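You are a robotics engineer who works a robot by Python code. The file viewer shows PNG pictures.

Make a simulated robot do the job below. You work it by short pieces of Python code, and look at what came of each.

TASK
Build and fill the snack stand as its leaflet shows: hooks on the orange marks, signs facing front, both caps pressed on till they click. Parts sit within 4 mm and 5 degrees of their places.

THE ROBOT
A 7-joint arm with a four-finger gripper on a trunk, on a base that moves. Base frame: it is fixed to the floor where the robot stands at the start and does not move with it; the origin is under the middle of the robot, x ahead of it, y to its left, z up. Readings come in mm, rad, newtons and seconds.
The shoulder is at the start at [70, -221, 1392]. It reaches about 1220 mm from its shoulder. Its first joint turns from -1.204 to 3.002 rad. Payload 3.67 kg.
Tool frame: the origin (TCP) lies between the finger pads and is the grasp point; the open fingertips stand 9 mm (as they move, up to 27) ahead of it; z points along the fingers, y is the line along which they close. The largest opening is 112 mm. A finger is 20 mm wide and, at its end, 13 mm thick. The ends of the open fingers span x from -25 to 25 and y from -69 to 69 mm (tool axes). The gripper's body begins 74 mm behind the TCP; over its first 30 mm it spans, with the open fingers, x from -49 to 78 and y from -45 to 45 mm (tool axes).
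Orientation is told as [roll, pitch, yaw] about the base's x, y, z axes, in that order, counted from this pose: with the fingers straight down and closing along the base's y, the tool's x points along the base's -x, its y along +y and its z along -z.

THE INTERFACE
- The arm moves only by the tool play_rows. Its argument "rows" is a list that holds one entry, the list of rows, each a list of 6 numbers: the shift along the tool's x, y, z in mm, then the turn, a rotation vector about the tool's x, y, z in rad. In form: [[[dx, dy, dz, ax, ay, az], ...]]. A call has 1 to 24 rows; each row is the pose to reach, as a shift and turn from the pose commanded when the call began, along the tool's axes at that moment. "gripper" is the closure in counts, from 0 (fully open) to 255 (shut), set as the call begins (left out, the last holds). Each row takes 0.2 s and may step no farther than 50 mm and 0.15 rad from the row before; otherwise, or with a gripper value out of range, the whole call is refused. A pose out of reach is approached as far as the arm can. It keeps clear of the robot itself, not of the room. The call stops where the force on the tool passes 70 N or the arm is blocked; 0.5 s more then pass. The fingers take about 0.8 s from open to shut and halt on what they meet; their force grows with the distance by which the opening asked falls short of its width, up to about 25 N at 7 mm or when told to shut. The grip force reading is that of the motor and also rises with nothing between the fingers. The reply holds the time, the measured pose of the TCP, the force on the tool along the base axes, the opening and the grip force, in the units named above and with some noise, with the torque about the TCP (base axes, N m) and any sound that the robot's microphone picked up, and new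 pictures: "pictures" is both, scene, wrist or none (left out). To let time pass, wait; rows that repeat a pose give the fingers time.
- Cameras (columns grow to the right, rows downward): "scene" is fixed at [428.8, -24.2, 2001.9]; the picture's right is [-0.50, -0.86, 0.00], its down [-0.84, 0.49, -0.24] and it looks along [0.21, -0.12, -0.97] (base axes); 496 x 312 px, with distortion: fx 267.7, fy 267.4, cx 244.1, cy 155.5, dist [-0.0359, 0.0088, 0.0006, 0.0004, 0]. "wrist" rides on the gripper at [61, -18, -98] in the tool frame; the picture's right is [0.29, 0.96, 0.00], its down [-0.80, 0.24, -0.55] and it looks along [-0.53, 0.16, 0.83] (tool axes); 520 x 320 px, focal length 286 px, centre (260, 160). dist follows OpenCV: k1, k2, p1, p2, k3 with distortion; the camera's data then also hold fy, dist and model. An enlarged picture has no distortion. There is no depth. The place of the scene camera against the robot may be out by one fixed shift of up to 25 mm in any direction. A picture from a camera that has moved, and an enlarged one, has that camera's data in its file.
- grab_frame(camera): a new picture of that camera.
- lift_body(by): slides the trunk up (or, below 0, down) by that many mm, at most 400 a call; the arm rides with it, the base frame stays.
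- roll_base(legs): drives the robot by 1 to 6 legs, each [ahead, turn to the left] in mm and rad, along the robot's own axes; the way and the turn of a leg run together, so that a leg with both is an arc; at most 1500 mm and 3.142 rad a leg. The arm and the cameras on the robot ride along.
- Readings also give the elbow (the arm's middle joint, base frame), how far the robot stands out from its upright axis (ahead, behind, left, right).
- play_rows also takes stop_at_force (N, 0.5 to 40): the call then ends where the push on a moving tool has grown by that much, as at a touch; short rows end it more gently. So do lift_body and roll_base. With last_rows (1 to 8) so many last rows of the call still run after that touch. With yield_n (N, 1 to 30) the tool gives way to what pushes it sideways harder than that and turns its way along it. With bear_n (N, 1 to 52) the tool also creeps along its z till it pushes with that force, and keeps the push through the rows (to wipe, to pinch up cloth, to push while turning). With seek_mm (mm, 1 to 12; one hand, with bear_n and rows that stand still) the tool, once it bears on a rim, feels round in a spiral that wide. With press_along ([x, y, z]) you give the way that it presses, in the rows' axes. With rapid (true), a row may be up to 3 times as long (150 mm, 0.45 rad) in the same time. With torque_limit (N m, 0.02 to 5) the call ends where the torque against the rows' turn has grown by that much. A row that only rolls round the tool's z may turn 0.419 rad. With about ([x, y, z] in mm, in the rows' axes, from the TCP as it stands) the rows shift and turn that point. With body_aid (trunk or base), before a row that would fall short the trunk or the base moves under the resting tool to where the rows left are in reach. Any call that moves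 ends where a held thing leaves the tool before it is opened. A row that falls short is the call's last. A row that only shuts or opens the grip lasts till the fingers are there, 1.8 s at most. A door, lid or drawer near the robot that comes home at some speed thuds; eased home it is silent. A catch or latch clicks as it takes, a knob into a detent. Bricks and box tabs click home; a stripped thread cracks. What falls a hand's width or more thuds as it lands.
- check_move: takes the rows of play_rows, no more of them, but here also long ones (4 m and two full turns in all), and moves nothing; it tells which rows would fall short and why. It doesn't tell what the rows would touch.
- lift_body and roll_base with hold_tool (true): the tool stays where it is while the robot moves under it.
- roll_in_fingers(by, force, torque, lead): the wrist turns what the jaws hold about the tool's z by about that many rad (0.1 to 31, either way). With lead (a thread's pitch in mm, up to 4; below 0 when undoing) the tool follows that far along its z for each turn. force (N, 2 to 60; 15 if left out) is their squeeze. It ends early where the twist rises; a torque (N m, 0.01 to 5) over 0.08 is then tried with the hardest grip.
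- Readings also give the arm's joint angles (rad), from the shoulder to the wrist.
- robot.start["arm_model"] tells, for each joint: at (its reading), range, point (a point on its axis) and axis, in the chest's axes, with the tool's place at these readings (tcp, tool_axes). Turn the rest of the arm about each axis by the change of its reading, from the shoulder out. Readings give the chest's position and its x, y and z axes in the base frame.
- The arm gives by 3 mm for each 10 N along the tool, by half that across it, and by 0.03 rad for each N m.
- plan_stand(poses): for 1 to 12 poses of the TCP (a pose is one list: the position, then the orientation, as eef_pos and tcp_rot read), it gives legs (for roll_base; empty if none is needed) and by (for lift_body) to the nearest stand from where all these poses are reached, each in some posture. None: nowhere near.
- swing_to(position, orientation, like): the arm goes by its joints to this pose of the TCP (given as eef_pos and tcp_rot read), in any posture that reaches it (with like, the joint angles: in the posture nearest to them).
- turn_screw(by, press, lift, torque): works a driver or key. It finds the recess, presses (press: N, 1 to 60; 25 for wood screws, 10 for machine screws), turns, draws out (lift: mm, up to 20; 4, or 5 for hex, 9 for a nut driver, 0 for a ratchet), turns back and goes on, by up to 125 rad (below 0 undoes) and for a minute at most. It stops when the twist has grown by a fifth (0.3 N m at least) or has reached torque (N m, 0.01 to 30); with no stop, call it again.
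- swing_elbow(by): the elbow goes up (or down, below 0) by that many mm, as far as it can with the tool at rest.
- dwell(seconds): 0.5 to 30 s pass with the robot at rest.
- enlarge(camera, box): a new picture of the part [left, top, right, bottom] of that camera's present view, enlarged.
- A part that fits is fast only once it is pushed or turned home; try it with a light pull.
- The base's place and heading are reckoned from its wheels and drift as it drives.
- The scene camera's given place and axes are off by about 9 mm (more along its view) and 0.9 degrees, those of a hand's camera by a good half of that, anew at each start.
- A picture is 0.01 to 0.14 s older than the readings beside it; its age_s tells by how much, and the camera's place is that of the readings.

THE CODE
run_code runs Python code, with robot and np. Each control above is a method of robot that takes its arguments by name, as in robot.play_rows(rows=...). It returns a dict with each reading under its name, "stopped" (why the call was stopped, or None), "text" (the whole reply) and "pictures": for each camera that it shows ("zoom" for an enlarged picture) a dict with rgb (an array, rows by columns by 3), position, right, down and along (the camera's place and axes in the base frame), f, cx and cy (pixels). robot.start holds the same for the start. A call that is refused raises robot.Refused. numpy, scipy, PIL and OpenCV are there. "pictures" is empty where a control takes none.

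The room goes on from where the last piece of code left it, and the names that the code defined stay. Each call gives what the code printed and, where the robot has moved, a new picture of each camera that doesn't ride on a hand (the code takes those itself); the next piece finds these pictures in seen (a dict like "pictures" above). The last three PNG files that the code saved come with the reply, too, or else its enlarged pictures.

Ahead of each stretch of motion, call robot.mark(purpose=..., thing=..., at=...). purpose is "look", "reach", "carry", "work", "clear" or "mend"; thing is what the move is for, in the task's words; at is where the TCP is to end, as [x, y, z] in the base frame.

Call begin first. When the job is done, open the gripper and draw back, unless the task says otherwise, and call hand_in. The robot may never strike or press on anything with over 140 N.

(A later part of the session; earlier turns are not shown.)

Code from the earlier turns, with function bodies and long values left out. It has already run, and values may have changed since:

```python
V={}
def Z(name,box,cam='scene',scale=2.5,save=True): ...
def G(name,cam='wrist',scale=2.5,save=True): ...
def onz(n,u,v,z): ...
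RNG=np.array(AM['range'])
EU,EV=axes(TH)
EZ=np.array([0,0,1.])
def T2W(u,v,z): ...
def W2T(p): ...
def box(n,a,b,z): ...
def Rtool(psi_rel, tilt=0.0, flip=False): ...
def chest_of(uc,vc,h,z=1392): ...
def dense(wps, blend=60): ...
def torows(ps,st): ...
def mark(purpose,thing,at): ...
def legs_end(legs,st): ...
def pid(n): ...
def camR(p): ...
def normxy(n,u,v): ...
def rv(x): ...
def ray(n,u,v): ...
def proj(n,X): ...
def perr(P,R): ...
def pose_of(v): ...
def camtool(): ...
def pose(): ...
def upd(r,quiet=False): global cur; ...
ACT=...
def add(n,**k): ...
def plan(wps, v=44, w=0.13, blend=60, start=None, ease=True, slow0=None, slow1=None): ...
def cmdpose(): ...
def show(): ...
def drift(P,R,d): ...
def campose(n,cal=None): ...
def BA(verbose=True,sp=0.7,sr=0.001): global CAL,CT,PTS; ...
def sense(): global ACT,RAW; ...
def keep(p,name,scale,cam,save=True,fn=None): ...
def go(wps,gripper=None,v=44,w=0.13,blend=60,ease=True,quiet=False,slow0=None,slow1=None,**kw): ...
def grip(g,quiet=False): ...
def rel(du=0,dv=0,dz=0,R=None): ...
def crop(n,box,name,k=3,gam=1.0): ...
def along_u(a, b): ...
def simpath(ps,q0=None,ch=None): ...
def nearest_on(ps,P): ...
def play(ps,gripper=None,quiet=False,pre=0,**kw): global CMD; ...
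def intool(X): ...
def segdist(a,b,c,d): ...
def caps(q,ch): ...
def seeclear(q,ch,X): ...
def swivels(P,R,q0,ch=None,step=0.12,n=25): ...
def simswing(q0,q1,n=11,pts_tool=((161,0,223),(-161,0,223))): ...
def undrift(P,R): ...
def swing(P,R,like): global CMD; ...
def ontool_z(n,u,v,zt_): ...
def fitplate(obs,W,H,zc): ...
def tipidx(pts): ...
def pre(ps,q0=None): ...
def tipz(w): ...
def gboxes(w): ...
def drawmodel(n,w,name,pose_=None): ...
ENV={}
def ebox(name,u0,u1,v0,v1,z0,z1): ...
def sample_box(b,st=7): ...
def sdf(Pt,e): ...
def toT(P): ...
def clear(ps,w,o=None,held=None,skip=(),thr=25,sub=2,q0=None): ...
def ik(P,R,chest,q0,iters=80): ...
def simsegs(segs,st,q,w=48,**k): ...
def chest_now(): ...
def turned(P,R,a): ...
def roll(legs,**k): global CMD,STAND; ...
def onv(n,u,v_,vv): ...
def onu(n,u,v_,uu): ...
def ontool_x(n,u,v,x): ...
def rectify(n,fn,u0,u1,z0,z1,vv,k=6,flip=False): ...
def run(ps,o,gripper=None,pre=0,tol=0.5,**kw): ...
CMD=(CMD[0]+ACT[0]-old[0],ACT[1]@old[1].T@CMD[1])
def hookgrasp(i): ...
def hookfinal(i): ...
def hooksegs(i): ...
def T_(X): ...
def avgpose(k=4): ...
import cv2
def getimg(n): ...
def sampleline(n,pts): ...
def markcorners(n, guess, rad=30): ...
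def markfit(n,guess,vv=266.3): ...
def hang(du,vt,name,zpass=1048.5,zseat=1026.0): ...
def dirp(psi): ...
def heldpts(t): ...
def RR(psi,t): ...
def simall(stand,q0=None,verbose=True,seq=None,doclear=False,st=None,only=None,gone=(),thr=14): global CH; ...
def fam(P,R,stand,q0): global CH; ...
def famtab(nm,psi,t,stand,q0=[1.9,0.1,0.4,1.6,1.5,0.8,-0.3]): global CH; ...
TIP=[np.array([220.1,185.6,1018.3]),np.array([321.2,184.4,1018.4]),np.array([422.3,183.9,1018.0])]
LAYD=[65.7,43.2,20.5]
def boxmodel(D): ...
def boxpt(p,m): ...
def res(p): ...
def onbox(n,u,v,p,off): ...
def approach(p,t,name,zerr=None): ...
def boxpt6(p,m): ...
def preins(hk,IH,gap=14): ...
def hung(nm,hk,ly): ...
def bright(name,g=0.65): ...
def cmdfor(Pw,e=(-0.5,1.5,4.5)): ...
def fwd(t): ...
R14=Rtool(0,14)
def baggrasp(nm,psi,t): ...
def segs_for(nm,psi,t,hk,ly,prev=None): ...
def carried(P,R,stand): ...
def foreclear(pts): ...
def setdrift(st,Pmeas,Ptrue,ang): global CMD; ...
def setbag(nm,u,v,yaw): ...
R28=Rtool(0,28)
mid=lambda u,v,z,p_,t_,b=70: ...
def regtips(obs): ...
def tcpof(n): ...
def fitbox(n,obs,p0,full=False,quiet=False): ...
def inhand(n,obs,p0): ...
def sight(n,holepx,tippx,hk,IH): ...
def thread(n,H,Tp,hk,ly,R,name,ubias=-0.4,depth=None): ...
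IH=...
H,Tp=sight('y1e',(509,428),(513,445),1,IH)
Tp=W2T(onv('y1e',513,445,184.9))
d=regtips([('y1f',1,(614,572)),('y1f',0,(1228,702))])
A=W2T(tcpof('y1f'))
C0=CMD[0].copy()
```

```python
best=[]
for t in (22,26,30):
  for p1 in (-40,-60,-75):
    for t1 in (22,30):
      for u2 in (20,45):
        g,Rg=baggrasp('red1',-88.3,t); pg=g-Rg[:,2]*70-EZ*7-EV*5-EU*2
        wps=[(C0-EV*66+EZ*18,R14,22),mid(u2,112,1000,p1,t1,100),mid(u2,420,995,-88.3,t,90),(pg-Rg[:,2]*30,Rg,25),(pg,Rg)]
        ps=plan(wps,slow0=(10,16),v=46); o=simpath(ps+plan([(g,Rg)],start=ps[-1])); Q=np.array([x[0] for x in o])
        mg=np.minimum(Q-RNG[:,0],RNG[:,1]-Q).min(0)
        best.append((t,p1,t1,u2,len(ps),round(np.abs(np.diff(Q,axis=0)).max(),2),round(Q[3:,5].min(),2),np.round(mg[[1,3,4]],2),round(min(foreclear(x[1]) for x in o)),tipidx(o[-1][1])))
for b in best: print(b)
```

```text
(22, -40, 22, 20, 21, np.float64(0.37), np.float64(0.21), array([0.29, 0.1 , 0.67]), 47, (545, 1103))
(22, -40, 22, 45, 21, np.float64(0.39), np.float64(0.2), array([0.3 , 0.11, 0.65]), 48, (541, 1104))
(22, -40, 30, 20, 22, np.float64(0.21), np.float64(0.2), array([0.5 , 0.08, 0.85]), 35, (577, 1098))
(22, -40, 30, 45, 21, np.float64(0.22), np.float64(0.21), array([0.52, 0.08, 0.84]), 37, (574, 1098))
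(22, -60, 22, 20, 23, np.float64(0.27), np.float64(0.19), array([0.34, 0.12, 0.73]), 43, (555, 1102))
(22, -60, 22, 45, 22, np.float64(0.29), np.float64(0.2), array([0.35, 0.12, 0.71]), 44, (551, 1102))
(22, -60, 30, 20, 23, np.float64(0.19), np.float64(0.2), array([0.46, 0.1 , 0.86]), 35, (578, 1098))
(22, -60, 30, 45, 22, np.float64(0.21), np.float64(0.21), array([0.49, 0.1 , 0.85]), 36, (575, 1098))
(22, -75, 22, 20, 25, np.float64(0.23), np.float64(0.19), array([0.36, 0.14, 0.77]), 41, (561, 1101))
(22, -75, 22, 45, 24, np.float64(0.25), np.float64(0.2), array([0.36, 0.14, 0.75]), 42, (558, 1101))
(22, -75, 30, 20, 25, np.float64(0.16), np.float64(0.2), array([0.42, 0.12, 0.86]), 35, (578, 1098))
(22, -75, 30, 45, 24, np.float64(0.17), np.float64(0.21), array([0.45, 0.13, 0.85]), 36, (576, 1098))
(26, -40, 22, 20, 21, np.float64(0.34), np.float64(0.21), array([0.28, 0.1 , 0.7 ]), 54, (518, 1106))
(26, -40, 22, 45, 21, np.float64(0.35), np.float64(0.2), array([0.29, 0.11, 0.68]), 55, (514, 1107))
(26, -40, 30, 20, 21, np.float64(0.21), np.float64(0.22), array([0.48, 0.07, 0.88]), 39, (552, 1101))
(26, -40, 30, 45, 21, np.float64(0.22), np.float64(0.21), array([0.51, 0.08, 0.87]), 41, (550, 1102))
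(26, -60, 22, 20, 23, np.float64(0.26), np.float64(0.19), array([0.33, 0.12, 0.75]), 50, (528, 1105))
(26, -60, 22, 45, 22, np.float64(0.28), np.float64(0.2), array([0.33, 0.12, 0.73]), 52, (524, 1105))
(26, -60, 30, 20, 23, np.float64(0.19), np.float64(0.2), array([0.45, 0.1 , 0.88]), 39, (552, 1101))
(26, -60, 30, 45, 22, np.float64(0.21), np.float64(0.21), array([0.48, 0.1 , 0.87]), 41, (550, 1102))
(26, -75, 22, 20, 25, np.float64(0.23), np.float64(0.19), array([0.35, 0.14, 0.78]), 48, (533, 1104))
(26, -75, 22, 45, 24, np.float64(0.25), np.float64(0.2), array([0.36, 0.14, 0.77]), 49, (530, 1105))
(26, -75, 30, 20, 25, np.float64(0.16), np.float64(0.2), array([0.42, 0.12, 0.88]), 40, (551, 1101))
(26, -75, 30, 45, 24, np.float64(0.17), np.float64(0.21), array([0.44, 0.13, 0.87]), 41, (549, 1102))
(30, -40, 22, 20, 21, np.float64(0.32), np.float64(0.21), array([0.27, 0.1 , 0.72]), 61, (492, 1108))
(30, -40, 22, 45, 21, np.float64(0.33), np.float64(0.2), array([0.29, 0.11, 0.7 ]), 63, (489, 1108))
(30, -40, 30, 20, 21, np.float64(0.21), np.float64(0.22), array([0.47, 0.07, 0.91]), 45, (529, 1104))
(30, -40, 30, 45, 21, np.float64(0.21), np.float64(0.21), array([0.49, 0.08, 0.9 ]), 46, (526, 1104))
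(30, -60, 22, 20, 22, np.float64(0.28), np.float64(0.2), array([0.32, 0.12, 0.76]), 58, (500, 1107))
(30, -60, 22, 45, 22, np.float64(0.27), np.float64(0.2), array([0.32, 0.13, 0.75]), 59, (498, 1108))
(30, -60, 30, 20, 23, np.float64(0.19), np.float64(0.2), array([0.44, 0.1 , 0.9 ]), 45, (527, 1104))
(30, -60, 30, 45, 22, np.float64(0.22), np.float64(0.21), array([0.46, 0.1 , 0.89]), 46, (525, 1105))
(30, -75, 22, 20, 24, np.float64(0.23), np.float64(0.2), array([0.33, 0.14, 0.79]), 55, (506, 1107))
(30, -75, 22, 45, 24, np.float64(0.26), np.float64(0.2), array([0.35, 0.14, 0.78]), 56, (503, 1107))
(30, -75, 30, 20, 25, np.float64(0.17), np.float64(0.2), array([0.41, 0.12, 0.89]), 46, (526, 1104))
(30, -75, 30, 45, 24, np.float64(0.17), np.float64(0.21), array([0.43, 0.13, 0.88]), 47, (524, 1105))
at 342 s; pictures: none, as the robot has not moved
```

```python
t=28
g,Rg=baggrasp('red1',-88.3,t); pg=g-Rg[:,2]*70-EZ*7-EV*5-EU*2
wps=[(C0-EV*66+EZ*18,R14,22),mid(35,110,1000,-60,24,100),mid(40,420,995,-88.3,t,90),(pg-Rg[:,2]*30,Rg,25),(pg,Rg)]
ps=plan(wps,slow0=(10,16),v=46); o=pre(ps); c=clear(ps,66,o,thr=35)
assert all(v[1]==0 or v[0]>=20 for v in c.values())
mark('reach','red bag',g)
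run(ps,o)
sense(); perr(pg,Rg)
G('r1a','wrist',2.5)
Z('r1z',[130,0,390,170],'wrist',2.5); bright('r1z')
```

```text
rows 22 qend [ 1.85  0.14  0.24  1.27  2.07  0.89 -0.84] margin [0.58 0.37 2.21 0.11 0.79 1.1  2.16] ikerr 0.0001 elb [  92.  174. 1503.] tip [ 889 1096]
clear {('hook1', 'hand'): (9, 0), ('hung_yel3', 'hand'): (34, 0), ('hung_yel2', 'hand'): (12, 0), ('hung_green2', 'hand'): (28, 0), ('hung_red2', 'hand'): (25, 0), ('hung_green1', 'hand'): (21, 0), ('hung_yel1', 'hand'): (2, 0), ('red1', 'hand'): (27, 21)}
t 346.5 T [119.  486.3 954.6] F [ 0.6 -1.1 -0.4] Tq [ 0.03 -0.03  0.01] w 65.6 gf 0.1 | q [ 1.86  0.17  0.29  1.27  2.01  0.92 -0.82] elb [ 107.  171. 1504.] chz 1393.2 stop None []
   err [ 3.1  4.9 11.3] [ 7.8  0.  -0.5] lean [0.0, 0.0]
at 347 s; pictures: scene, r1a.png, r1z.png
```

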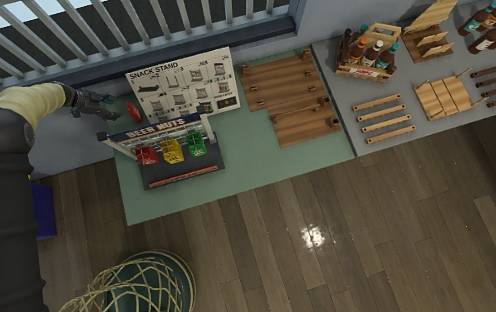

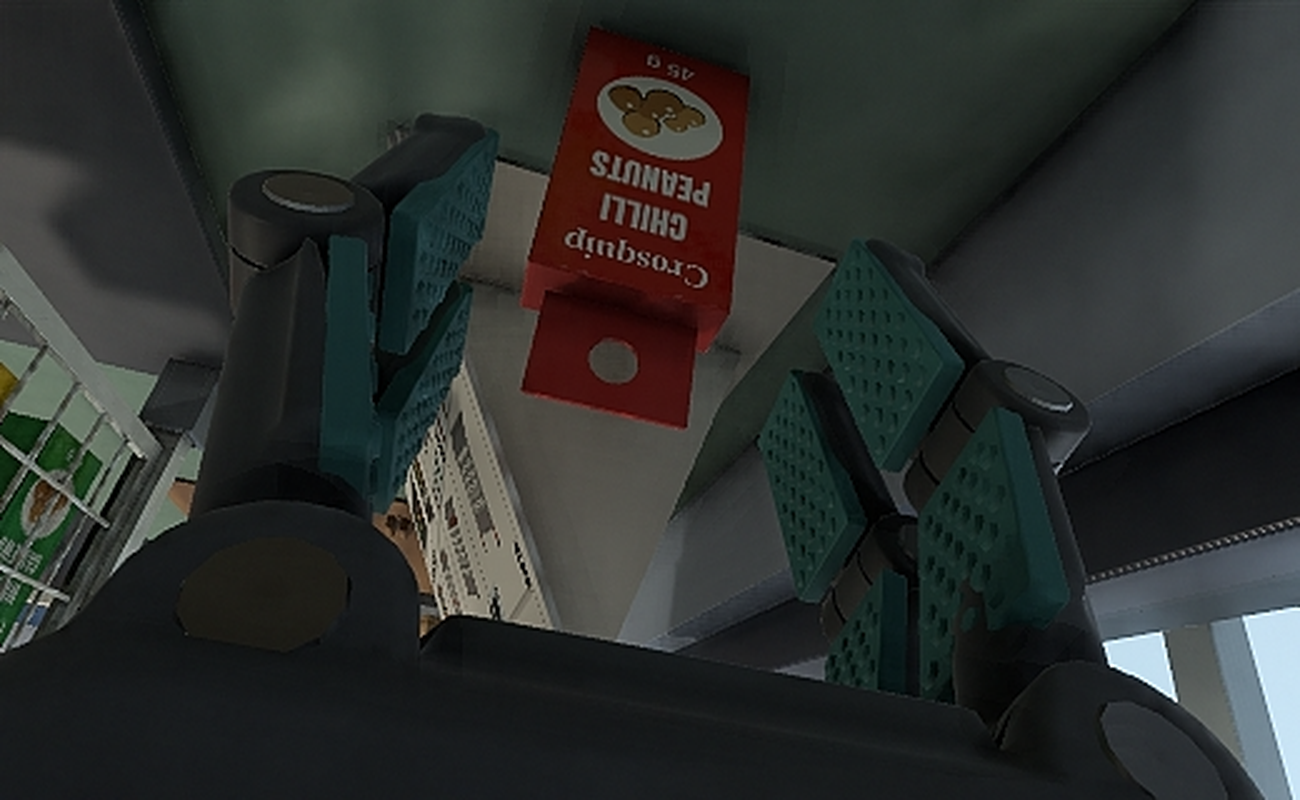

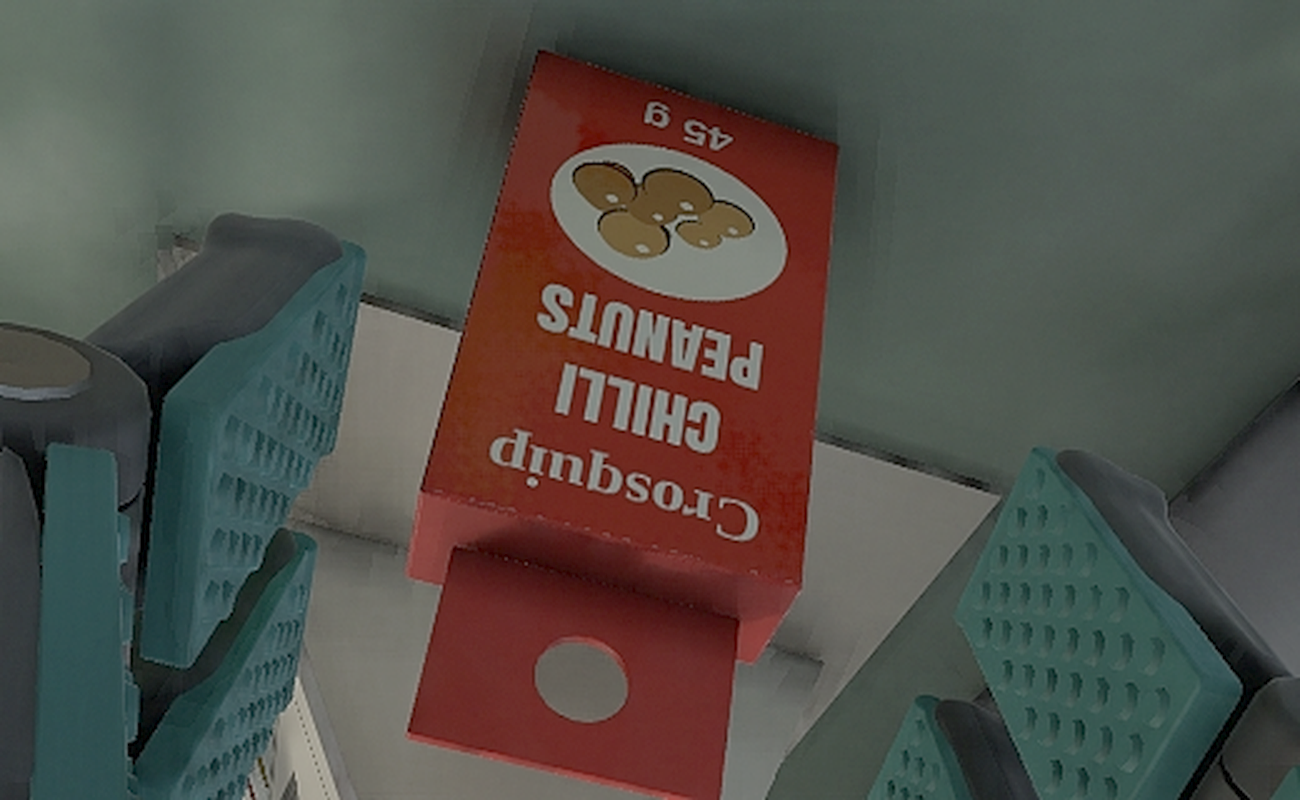

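```python
p=fitbox('r1z',dict(bR=(539,50),bL=(839,146),tR=(421,490),tL=(801,588),kR=(408,577),kL=(754,663),sR=(454,547),sL=(738,620),uR=(408,732),hole=(582,679)),[176,488,901.5,-88])
gg=T2W(p[0],p[1],888.5)-dirp(p[3])*fwd(28); ps_=plan([(gg,Rtool(p[3],28))]); o_=pre(ps_); fc=[round(foreclear(x[1])) for x in o_]; print(fc)
assert min(fc)>=35
g,Rg=approach(p,28,'red bag',zerr=9.5)
G('r1b','wrist',2.5)
```

```text
r1z box [177.6 489.2 900.8 -88.3] rms 1.9 | top rel TCP: right -1.2 ahead 58.6 up -53.7
rows 4 qend [ 1.74  0.2   0.27  1.17  2.    0.88 -0.86] margin [1.13 0.58 2.28 1.13 0.85 1.09 2.14] ikerr 0.0000 elb [ 118.  177. 1447.] tip [ 534 1105]
[86, 66, 53, 45]
t 348.4 T [152.8 488.6 887.1] F [0.1 1.5 0.2] Tq [-0.01 -0.02 -0.01] w 65.6 gf 0.0 | q [ 1.74  0.19  0.27  1.17  1.99  0.87 -0.85] elb [ 113.  178. 1448.] chz 1394.0 stop None []
   err [3.2 5.  8.8] [ 8.1 -0.3 -2.3] lean [-0.0003, -0.0004]
arrival: right -0.1 ahead 0.1 up -0.7
at 348 s; pictures: scene, r1b.png
```

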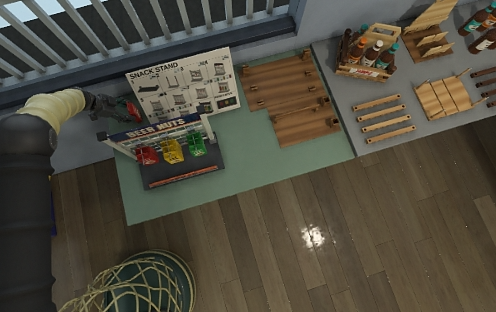

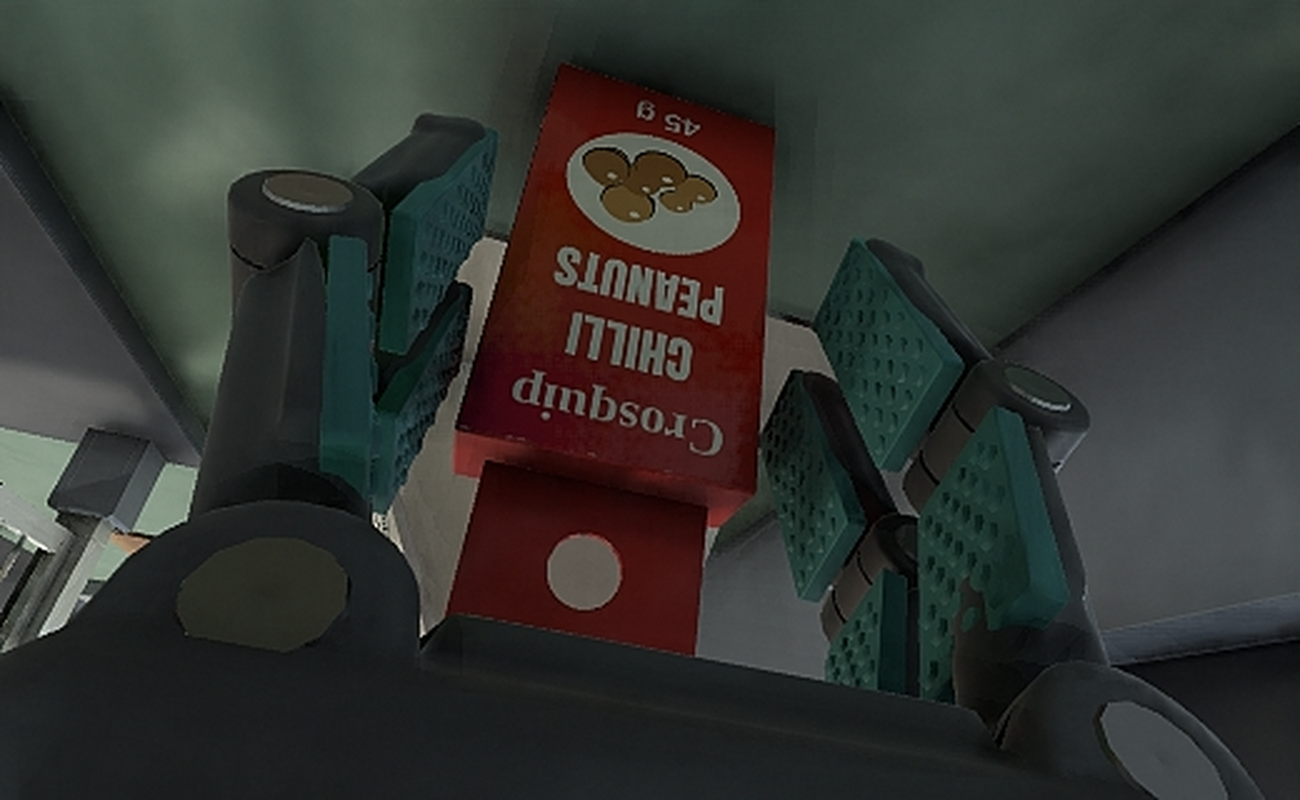

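```python
IH=inhand('r1b',dict(bR=(562,64),bL=(775,129),tR=(455,429),tL=(757,494),kR=(453,472),kL=(719,527),sR=(486,460),sL=(708,508),hole=(585,571)),p)
grip(139); sense()
G('r1c','wrist',2.5,save=False)
ENV.pop('red1'); ENV.pop('red1.')
P0=CMD[0].copy()
pin=cmdfor(preins(0,IH,gap=13)-EZ*1.2,(2.5,5,6.3))
wps=[(P0+EZ*42-dirp(-88)*14,Rg,25),mid(45,420,955,-86,28,80),mid(35,135,985,-50,27,85),mid(180,120,988,-5,28,35),(pin-EV*18,R28,16),(pin,R28)]
ps=plan(wps,slow0=(10,15),v=46); o=pre(ps); c=clear(ps,55,o,held=heldpts(28),thr=35); fc=[round(foreclear(x[1])) for x in o]; print(fc)
assert min(v[0] for k,v in c.items() if k[0] not in('table','panel'))>=10 and min(fc)>=35
mark('carry','red bag',T2W(TIP[0][0],TIP[0][1]+LAYD[2]-25,985))
run(ps,o)
sense(); print(T_(ACT[0]),T_(preins(0,IH,13)))
G('r1d','wrist',2.5)
Z('r1e',[170,170,310,270],'wrist',2); bright('r1e',0.8)
Z('r1t',[0,165,80,225],'wrist',1.5); bright('r1t',0.8)
```

```text
r1b box [177.4 487.9 899.3 -88.4] rms 1.4 | top rel TCP: right 1.4 ahead 24.6 up 12.1
t 349.3 T [152.7 488.3 886.8] F [-0.6  0.7  0.5] Tq [ 0.   -0.04  0.02] w 55.2 gf 13.7 | q [ 1.74  0.19  0.27  1.17  1.99  0.87 -0.85] elb [ 113.  178. 1448.] chz 1394.6 stop None ['mean force: [-0.01, 0.17, 0.36]']
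   err [3.  4.8 8.5] [ 7.3 -0.5 -2.1] lean [0.0001, -0.0004]
rows 20 qend [ 2.25  0.47 -0.24  2.31 -0.28  0.59 -0.27] margin [0.72 0.34 2.29 0.1  0.86 1.11 2.16] ikerr 0.0001 elb [ 270.   47. 1655.] tip [ 771 1105]
clear {('table', 'held'): (5, 0), ('hook0', 'held'): (16, 19), ('hook0', 'hand'): (34, 19)}
[48, 57, 72, 93, 115, 125, 130, 133, 140, 157, 171, 175, 175, 172, 170, 172, 177, 179, 175, 164]
t 353.9 T [219.6 147.3 989.7] F [ 0.4 -0.5 -1.1] Tq [-0.01  0.02 -0.02] w 55.2 gf 13.1 | q [ 2.28  0.52 -0.23  2.31 -0.24  0.56 -0.35] elb [ 290.   30. 1658.] chz 1394.1 stop None []
   err [2.3 4.3 8.9] [ 7.8  3.7 -4. ] lean [0.0, -0.0007]
[219.6 147.3 989.7] [219.8 148.  988.3]
at 354 s; pictures: scene, r1d.png, r1e.png, r1t.png
```

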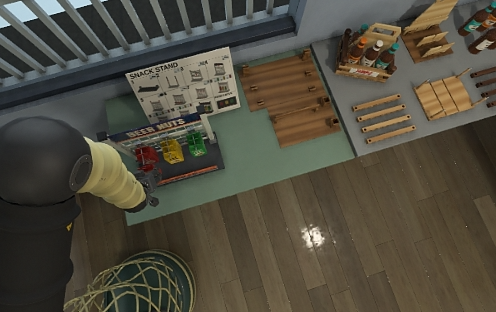

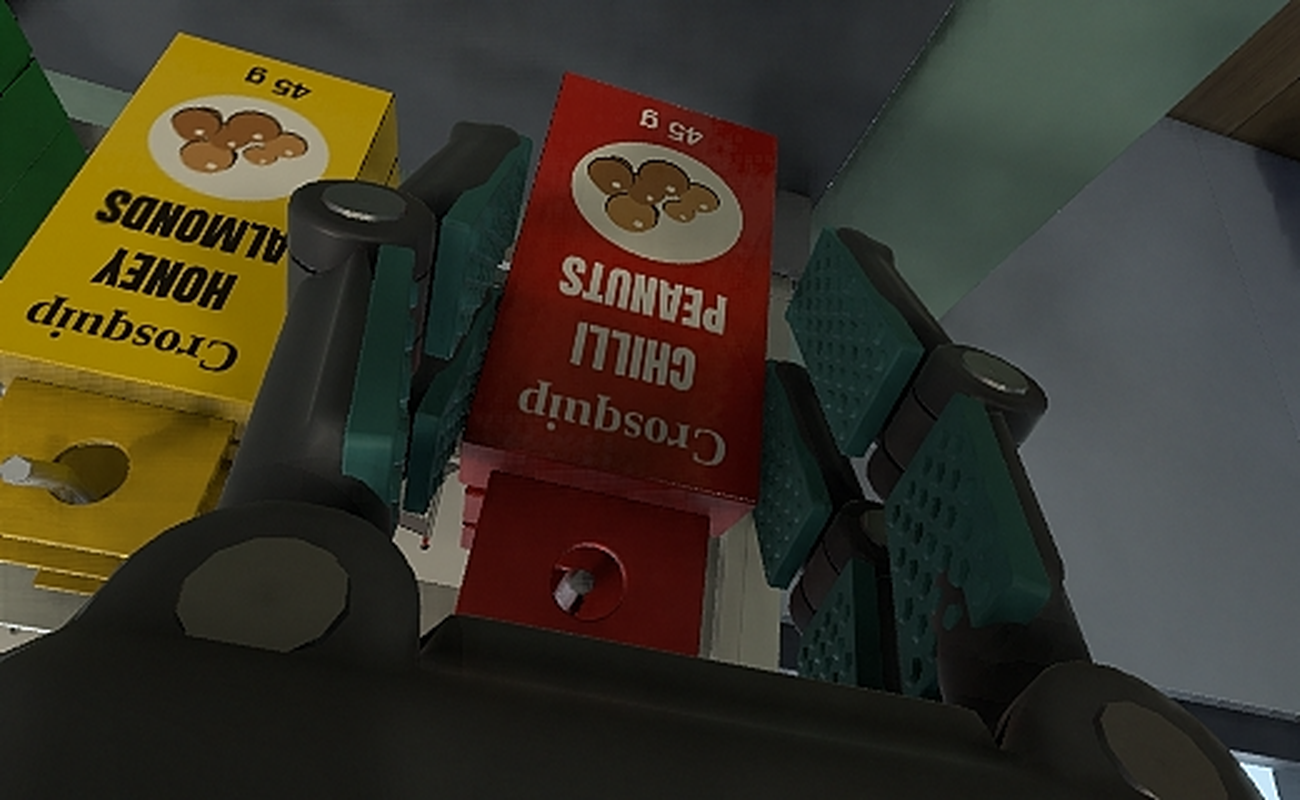

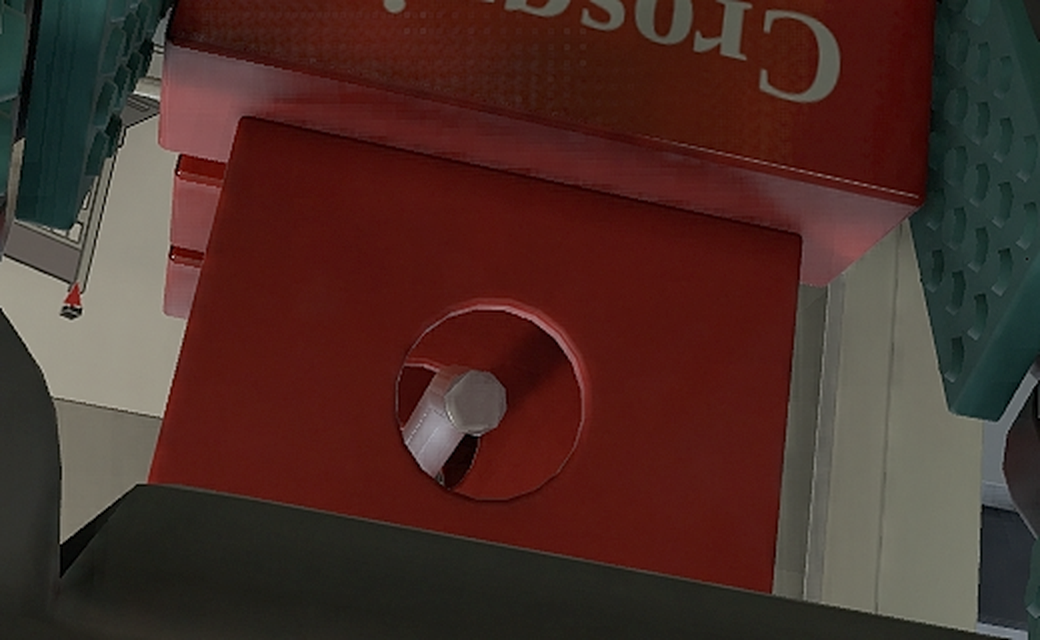

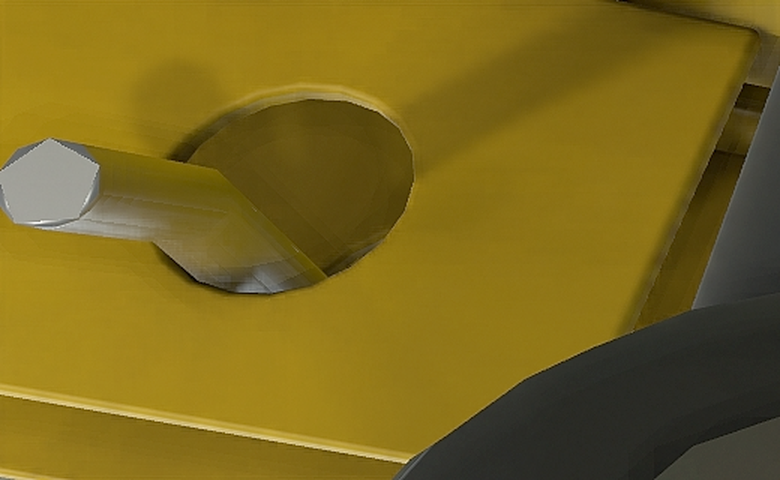

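```python
o1=dict(bR=(566,72),bL=(778,138),tR=(464,442),tL=(756,504),kR=(460,482),kL=(721,538),sR=(492,471),sL=(710,518),hole=(589,581))
fitbox('r1d',o1,[220,172,1002,0],full=True)
IH=inhand('r1d',o1,[220,172,1002,0])
d=regtips([('r1e',0,(475,402)),('r1t',1,(49,183))])
H,Tp=sight('r1e',(489,404),(475,402),0,IH)
print('tip',TIP[0]+d)
```

```text
r1d box [ 219.5  174.7 1002.8   -0.3   -0.4   -0.2] rms 1.5 | top rel TCP: right -0.2 ahead 27.4 up 13.1
r1d box [ 219.6  174.2 1002.9   -0.1] rms 1.6 | top rel TCP: right -0.0 ahead 26.9 up 13.3
tips are at nominal + [-0.6 -0.8 -0.9] res [ 0.1 -0.7 -0.1  0.6]
tcp [219.6 147.3 989.7] hole [ 219.7  174.2 1020.2] tip [ 219.4  185.6 1017.4] nominal [ 220.1  185.6 1018.3] tip-hole [-0.4 11.4 -2.8]
tip [ 219.46  184.75 1017.43]
at 354 s; pictures: none, as the robot has not moved
```

```python
Tp=TIP[0]+d; H[1]=174.4
r=thread('r1e',H,Tp,0,2,R28,'red bag',depth=19.3,ubias=0.0)
G('r1f','wrist',2.5)
Z('r1u',[160,160,290,260],'wrist',2); bright('r1u',0.7)
```

```text
t 355.8 T [217.5 176.7 978.1] F [ 1.2  0.  -0.2] Tq [-0.01  0.02 -0.03] w 55.2 gf 14.0 | q [ 2.25  0.5  -0.19  2.25 -0.22  0.52 -0.33] elb [ 282.   43. 1649.] chz 1394.1 stop None []
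   err [0.5 4.  5.8] [ 5.9  2.8 -3. ] lean [0.0001, -0.0006]
rows 7 hole now [ 217.6  203.8 1008.5] aim [ 219.5  204.1 1011.6]
at 356 s; pictures: scene, r1f.png, r1u.png
```

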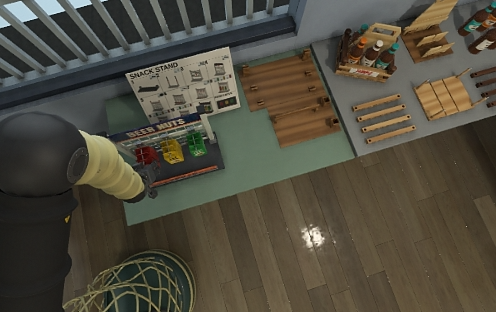

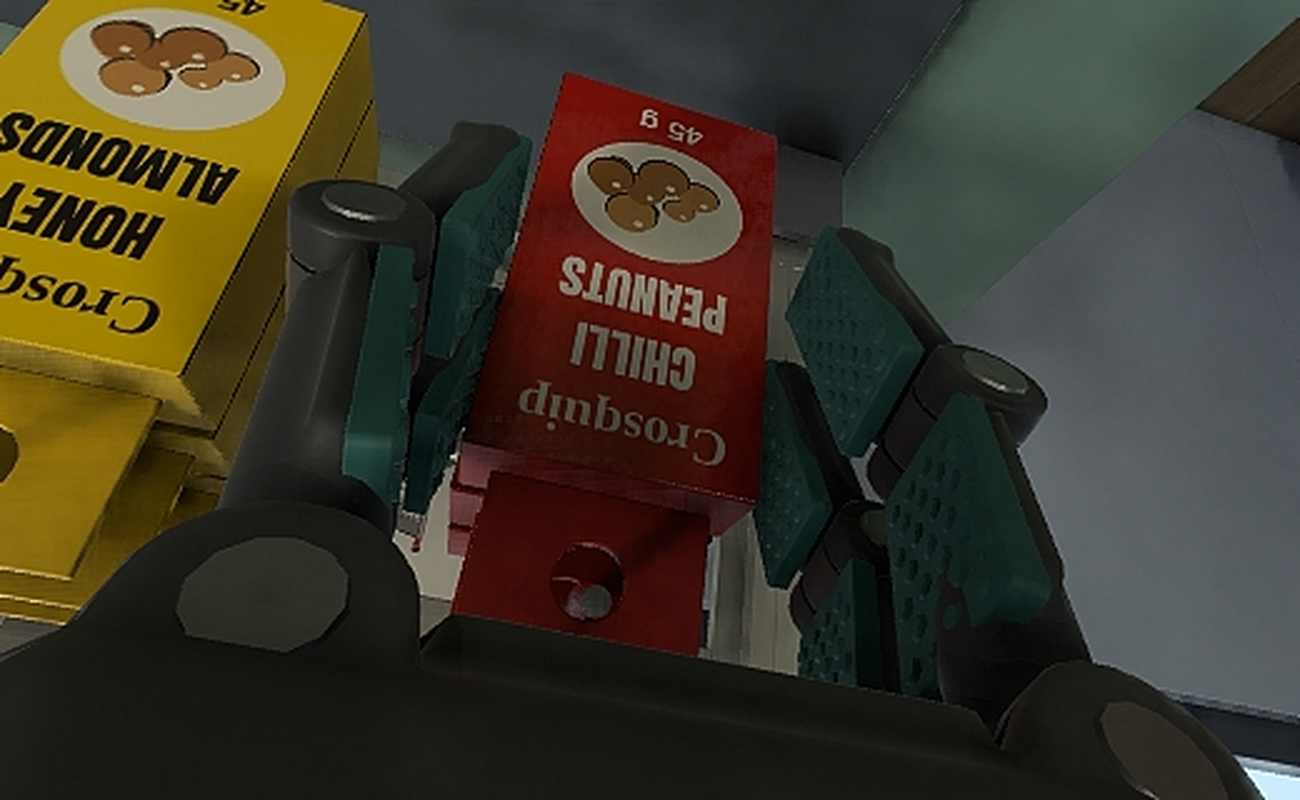

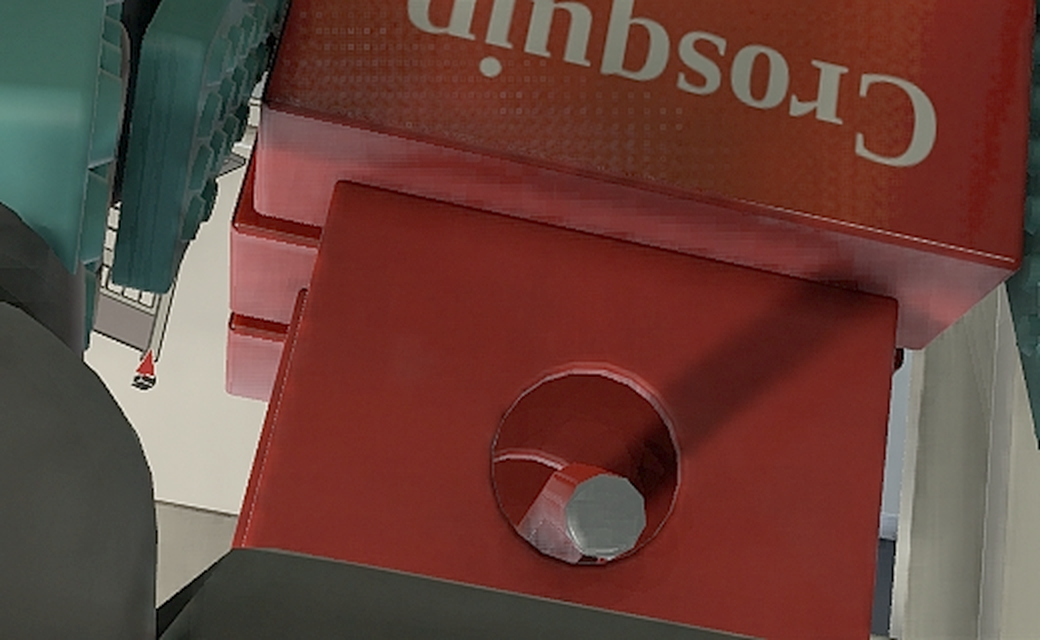

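```python
mark('clear','red bag',T2W(215,60,1060))
grip(104); sense()
G('r1g','wrist',2.5)
Z('r1v',[160,160,290,260],'wrist',2); bright('r1v',0.7)
```

```text
t 356.3 T [218.8 177.3 979. ] F [-0.5 -0.4 -0.2] Tq [0.01 0.   0.  ] w 67.0 gf 0.0 | q [ 2.25  0.5  -0.19  2.24 -0.23  0.52 -0.34] elb [ 286.   42. 1650.] chz 1394.1 stop None ['mean force: [0.07, -0.08, 0.03]']
   err [1.8 4.7 6.8] [7.  5.1 3.6] lean [0.0001, -0.0007]
at 356 s; pictures: scene, r1g.png, r1v.png
```

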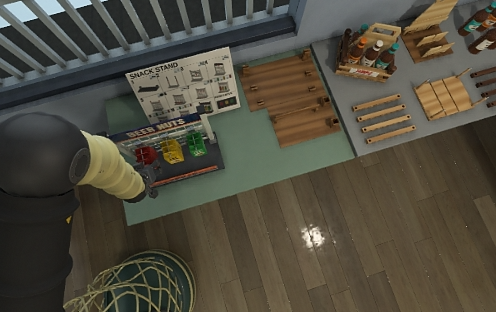

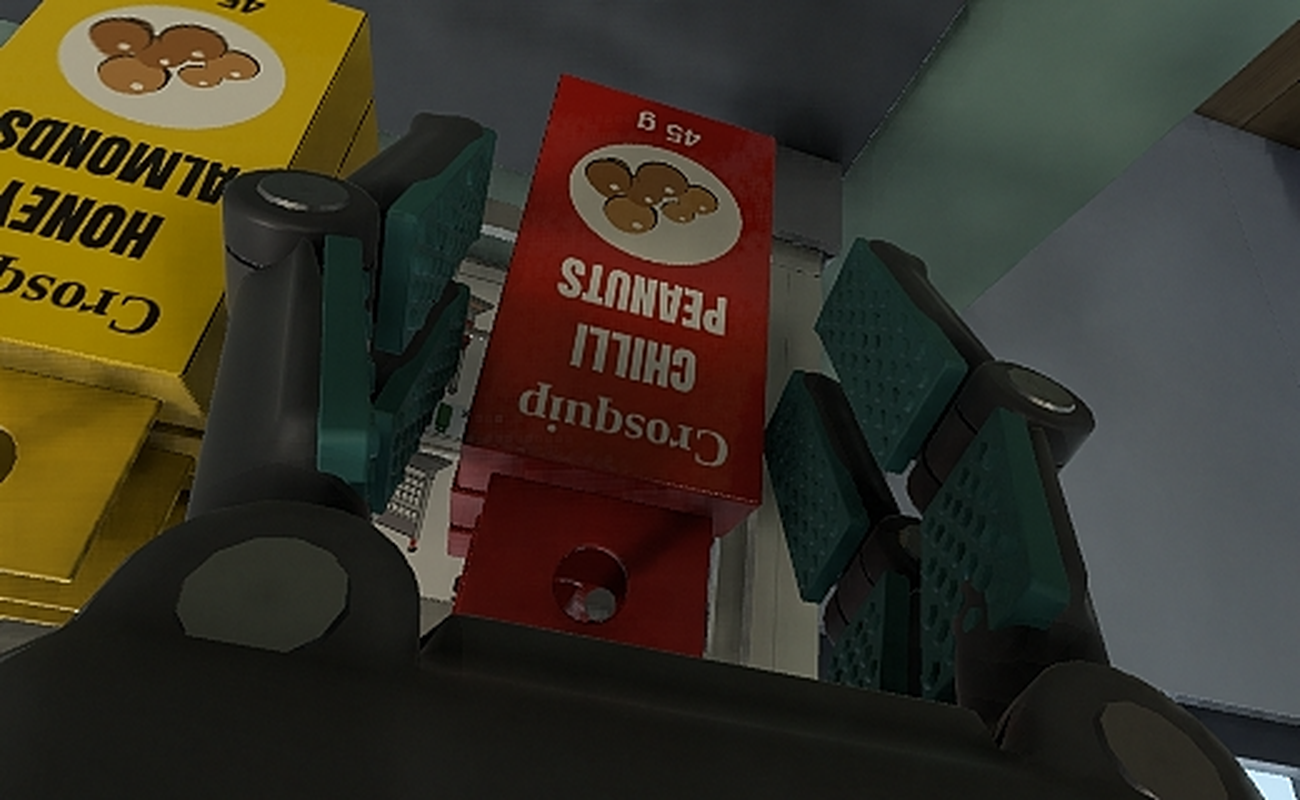

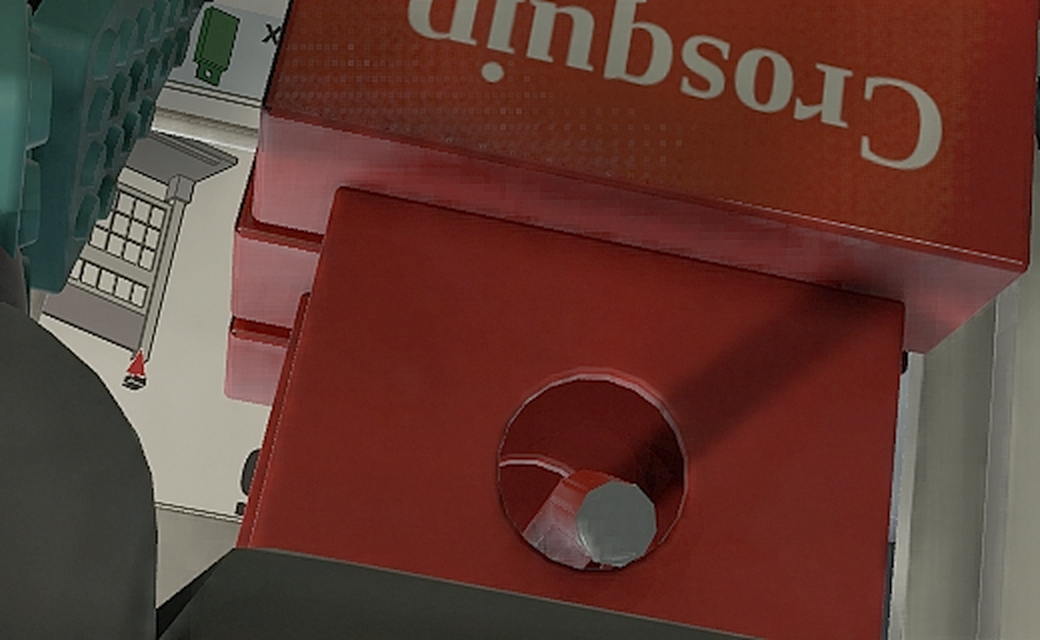

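```python
hung('red1',0,2)
C0=CMD[0].copy()
Pend=T2W(-20,110,1060)
wps=[(C0-EV*68+EZ*16,Rtool(0,24),22),(Pend,Rtool(-25,14))]
ps=plan(wps,slow0=(10,16)); o=pre(ps); c=clear(ps,66,o,thr=25); c=clear(ps[5:],112,o[5:],thr=40)
print([tuple(np.round(W2T(x[0]))) for x in ps])
mark('clear','snack stand',Pend)
play(ps[:5])
play(ps[5:],gripper=0)
sense()
G('s_fin','scene',2)
Z('s_top2',[125,120,225,185],'scene',2.5)
Z('s_top3',[85,90,245,200],'scene',2.5)
```

```text
rows 11 qend [ 2.41 -0.11  0.13  2.43  0.58  0.27  0.03] margin [0.55 0.29 2.32 0.06 2.29 1.46 2.66] ikerr 0.0001 elb [ -36.   36. 1756.] tip [783 723]
clear {('hook0', 'hand'): (12, 0), ('hung_red2', 'hand'): (15, 0), ('hung_yel1', 'hand'): (20, 0), ('hung_red1', 'hand'): (4, 1)}
clear {}
[(np.float64(219.0), np.float64(171.0), np.float64(980.0)), (np.float64(218.0), np.float64(158.0), np.float64(981.0)), (np.float64(218.0), np.float64(133.0), np.float64(985.0)), (np.float64(202.0), np.float64(106.0), np.float64(993.0)), (np.float64(163.0), np.float64(106.0), np.float64(1005.0)), (np.float64(123.0), np.float64(107.0), np.float64(1017.0)), (np.float64(84.0), np.float64(108.0), np.float64(1029.0)), (np.float64(44.0), np.float64(109.0), np.float64(1041.0)), (np.float64(12.0), np.float64(109.0), np.float64(1050.0)), (np.float64(-9.0), np.float64(110.0), np.float64(1057.0)), (np.float64(-20.0), np.float64(110.0), np.float64(1060.0))]
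t 358.7 T [ 165.4  108.7 1013.5] F [-1.2  0.5 -0.7] Tq [ 0.   -0.01 -0.02] w 67.0 gf 0.2 | q [ 2.31  0.37 -0.19  2.42 -0.07  0.52 -0.26] elb [ 223.   47. 1693.] chz 1393.9 stop None []
   err [2.7 2.8 8.9] [ 7.   2.4 -2. ] lean [-0.0005, 0.0003]
t 361.2 T [ -15.6  112.7 1068.7] F [ 0.6  0.1 -0.1] Tq [0.   0.   0.03] w 111.5 gf 0.0 | q [ 2.44 -0.12  0.12  2.44  0.53  0.26  0.06] elb [ -36.   33. 1764.] chz 1393.6 stop None []
   err [4.4 2.7 8.7] [ 5.8 -0.2  0.5] lean [0.0, -0.0006]
at 361 s; pictures: scene, s_fin.png, s_top2.png, s_top3.png
```

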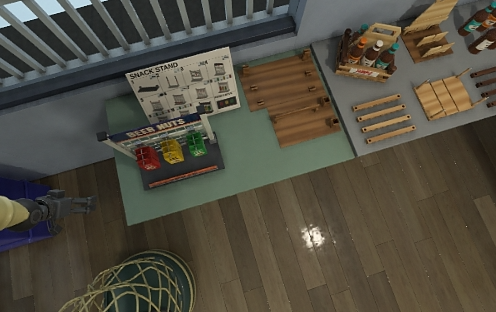

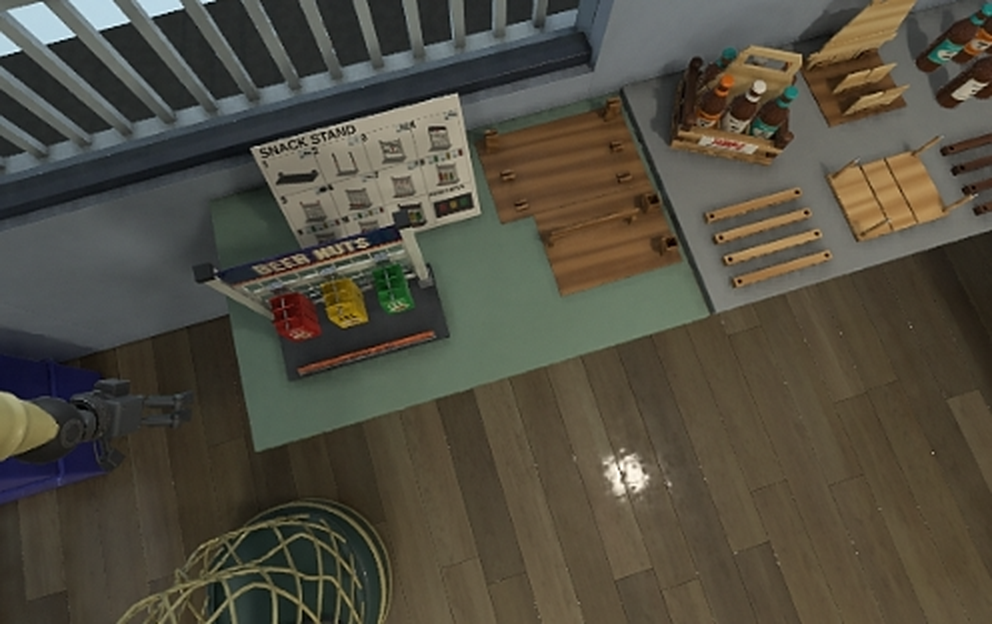

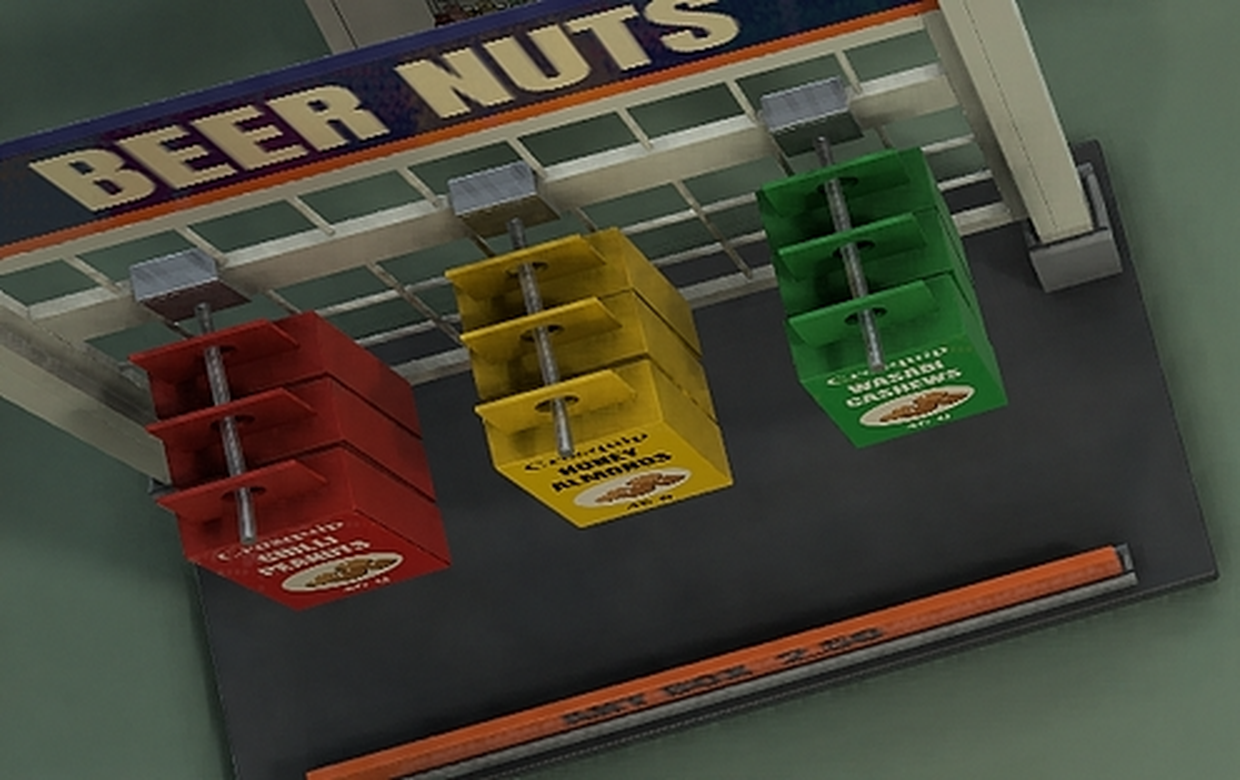

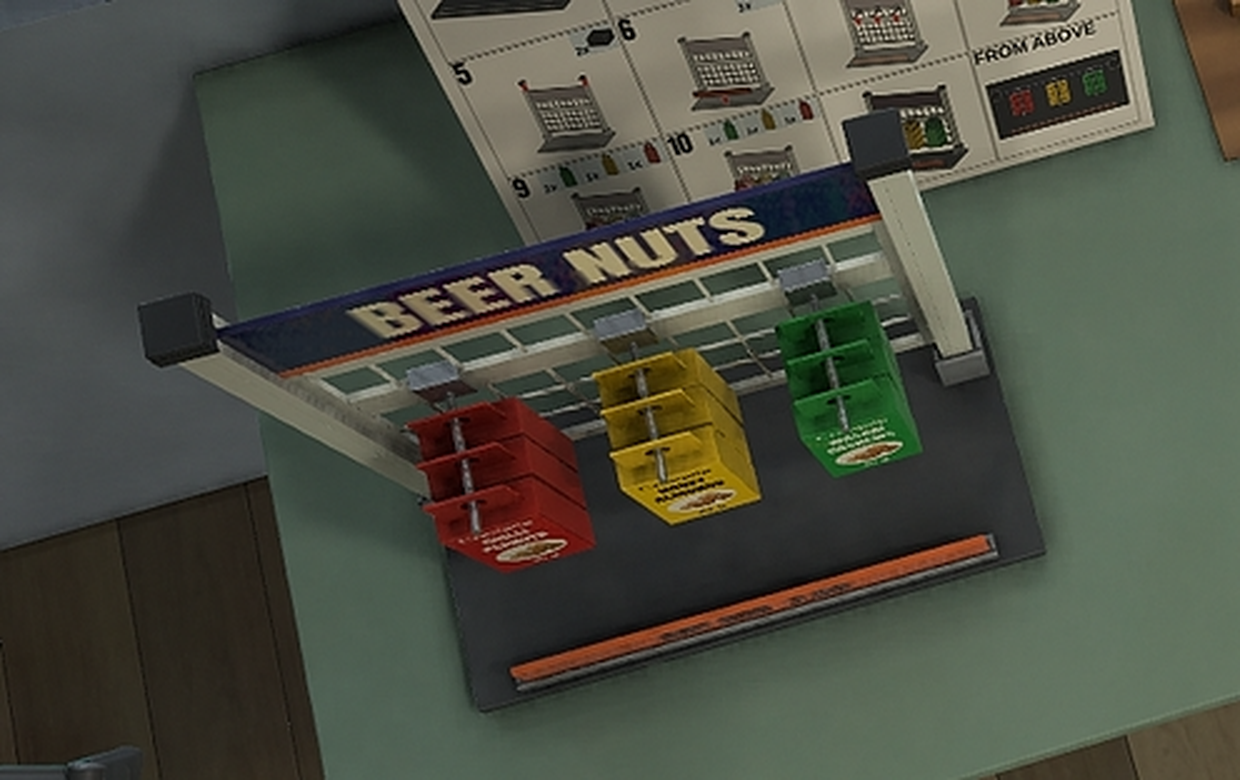

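```python
for nm_,tp,tabs in [('green',(877,367),[((756,191),(898,150)),((777,251),(913,214)),((788,320),(925,282))]),('yellow',(565,452),[((445,272),(581,235)),((461,336),(598,299)),((476,407),(613,369))]),('red',(248,540),[((131,359),(271,318)),((146,428),(286,389)),((160,500),(299,461))])]:
    tt=W2T(onz('s_top2',*tp,1018.3)); out=[]
    for a,b in tabs:
        A=W2T(onz('s_top2',*a,1026.3));B=W2T(onz('s_top2',*b,1026.3)); m=(A+B)/2-tt
        out.append((float(round(m[0],1)),float(round(m[1],1)),float(round(np.degrees(np.arctan2(*(B-A)[1::-1])),1))))
    print(nm_,np.round(tt,1),out)
Z('capL',[85,120,155,180],'scene',2); bright('capL',0.7)
Z('capR',[175,95,245,155],'scene',2); bright('capR',0.7)
def shift(n1,n2,box):
    a=cv2.cvtColor(V[n1]['rgb'],cv2.COLOR_RGB2GRAY).astype(np.float32); b=cv2.cvtColor(V[n2]['rgb'],cv2.COLOR_RGB2GRAY).astype(np.float32)
    k=8; a=cv2.resize(a,None,fx=k,fy=k,interpolation=cv2.INTER_CUBIC); b=cv2.resize(b,None,fx=k,fy=k,interpolation=cv2.INTER_CUBIC)
    x0,y0,x1,y1=[v*k for v in box]; m=4*k
    r=cv2.matchTemplate(b[y0-m:y1+m,x0-m:x1+m],a[y0:y1,x0:x1],cv2.TM_CCOEFF_NORMED); _,mx,_,loc=cv2.minMaxLoc(r)
    return ((loc[0]-m)/k,(loc[1]-m)/k,round(mx,2))
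for n1 in ('s_now','s_h0a','s6'):
    print(n1,'capL',shift(n1,'s_fin',(94,128,110,142)),'header',shift(n1,'s_fin',(125,123,165,138)),'base',shift(n1,'s_fin',(140,178,165,195)))
```

```text
green [ 421.8  179.9 1018.3] [(1.3, 64.8, 0.7), (1.8, 43.1, -0.4), (-0.1, 20.2, -0.2)]
yellow [ 321.3  180.8 1018.3] [(0.2, 65.1, -0.3), (0.6, 43.1, -0.5), (0.1, 19.4, -0.2)]
red [ 220.5  181.3 1018.3] [(1.2, 65.2, 0.9), (1.2, 41.6, -0.0), (0.7, 17.7, 0.0)]
s_now capL (0.375, 1.5, 0.88) header (0.375, 1.375, 0.56) base (0.375, -0.125, 0.82)
s_h0a capL (0.5, 1.5, 0.94) header (0.25, 1.25, 0.86) base (0.25, 0.0, 0.9)
s6 capL (0.25, 1.0, 0.99) header (0.125, 0.75, 0.93) base (0.0, 0.0, 1.0)
at 361 s; pictures: capL.png, capR.png
```

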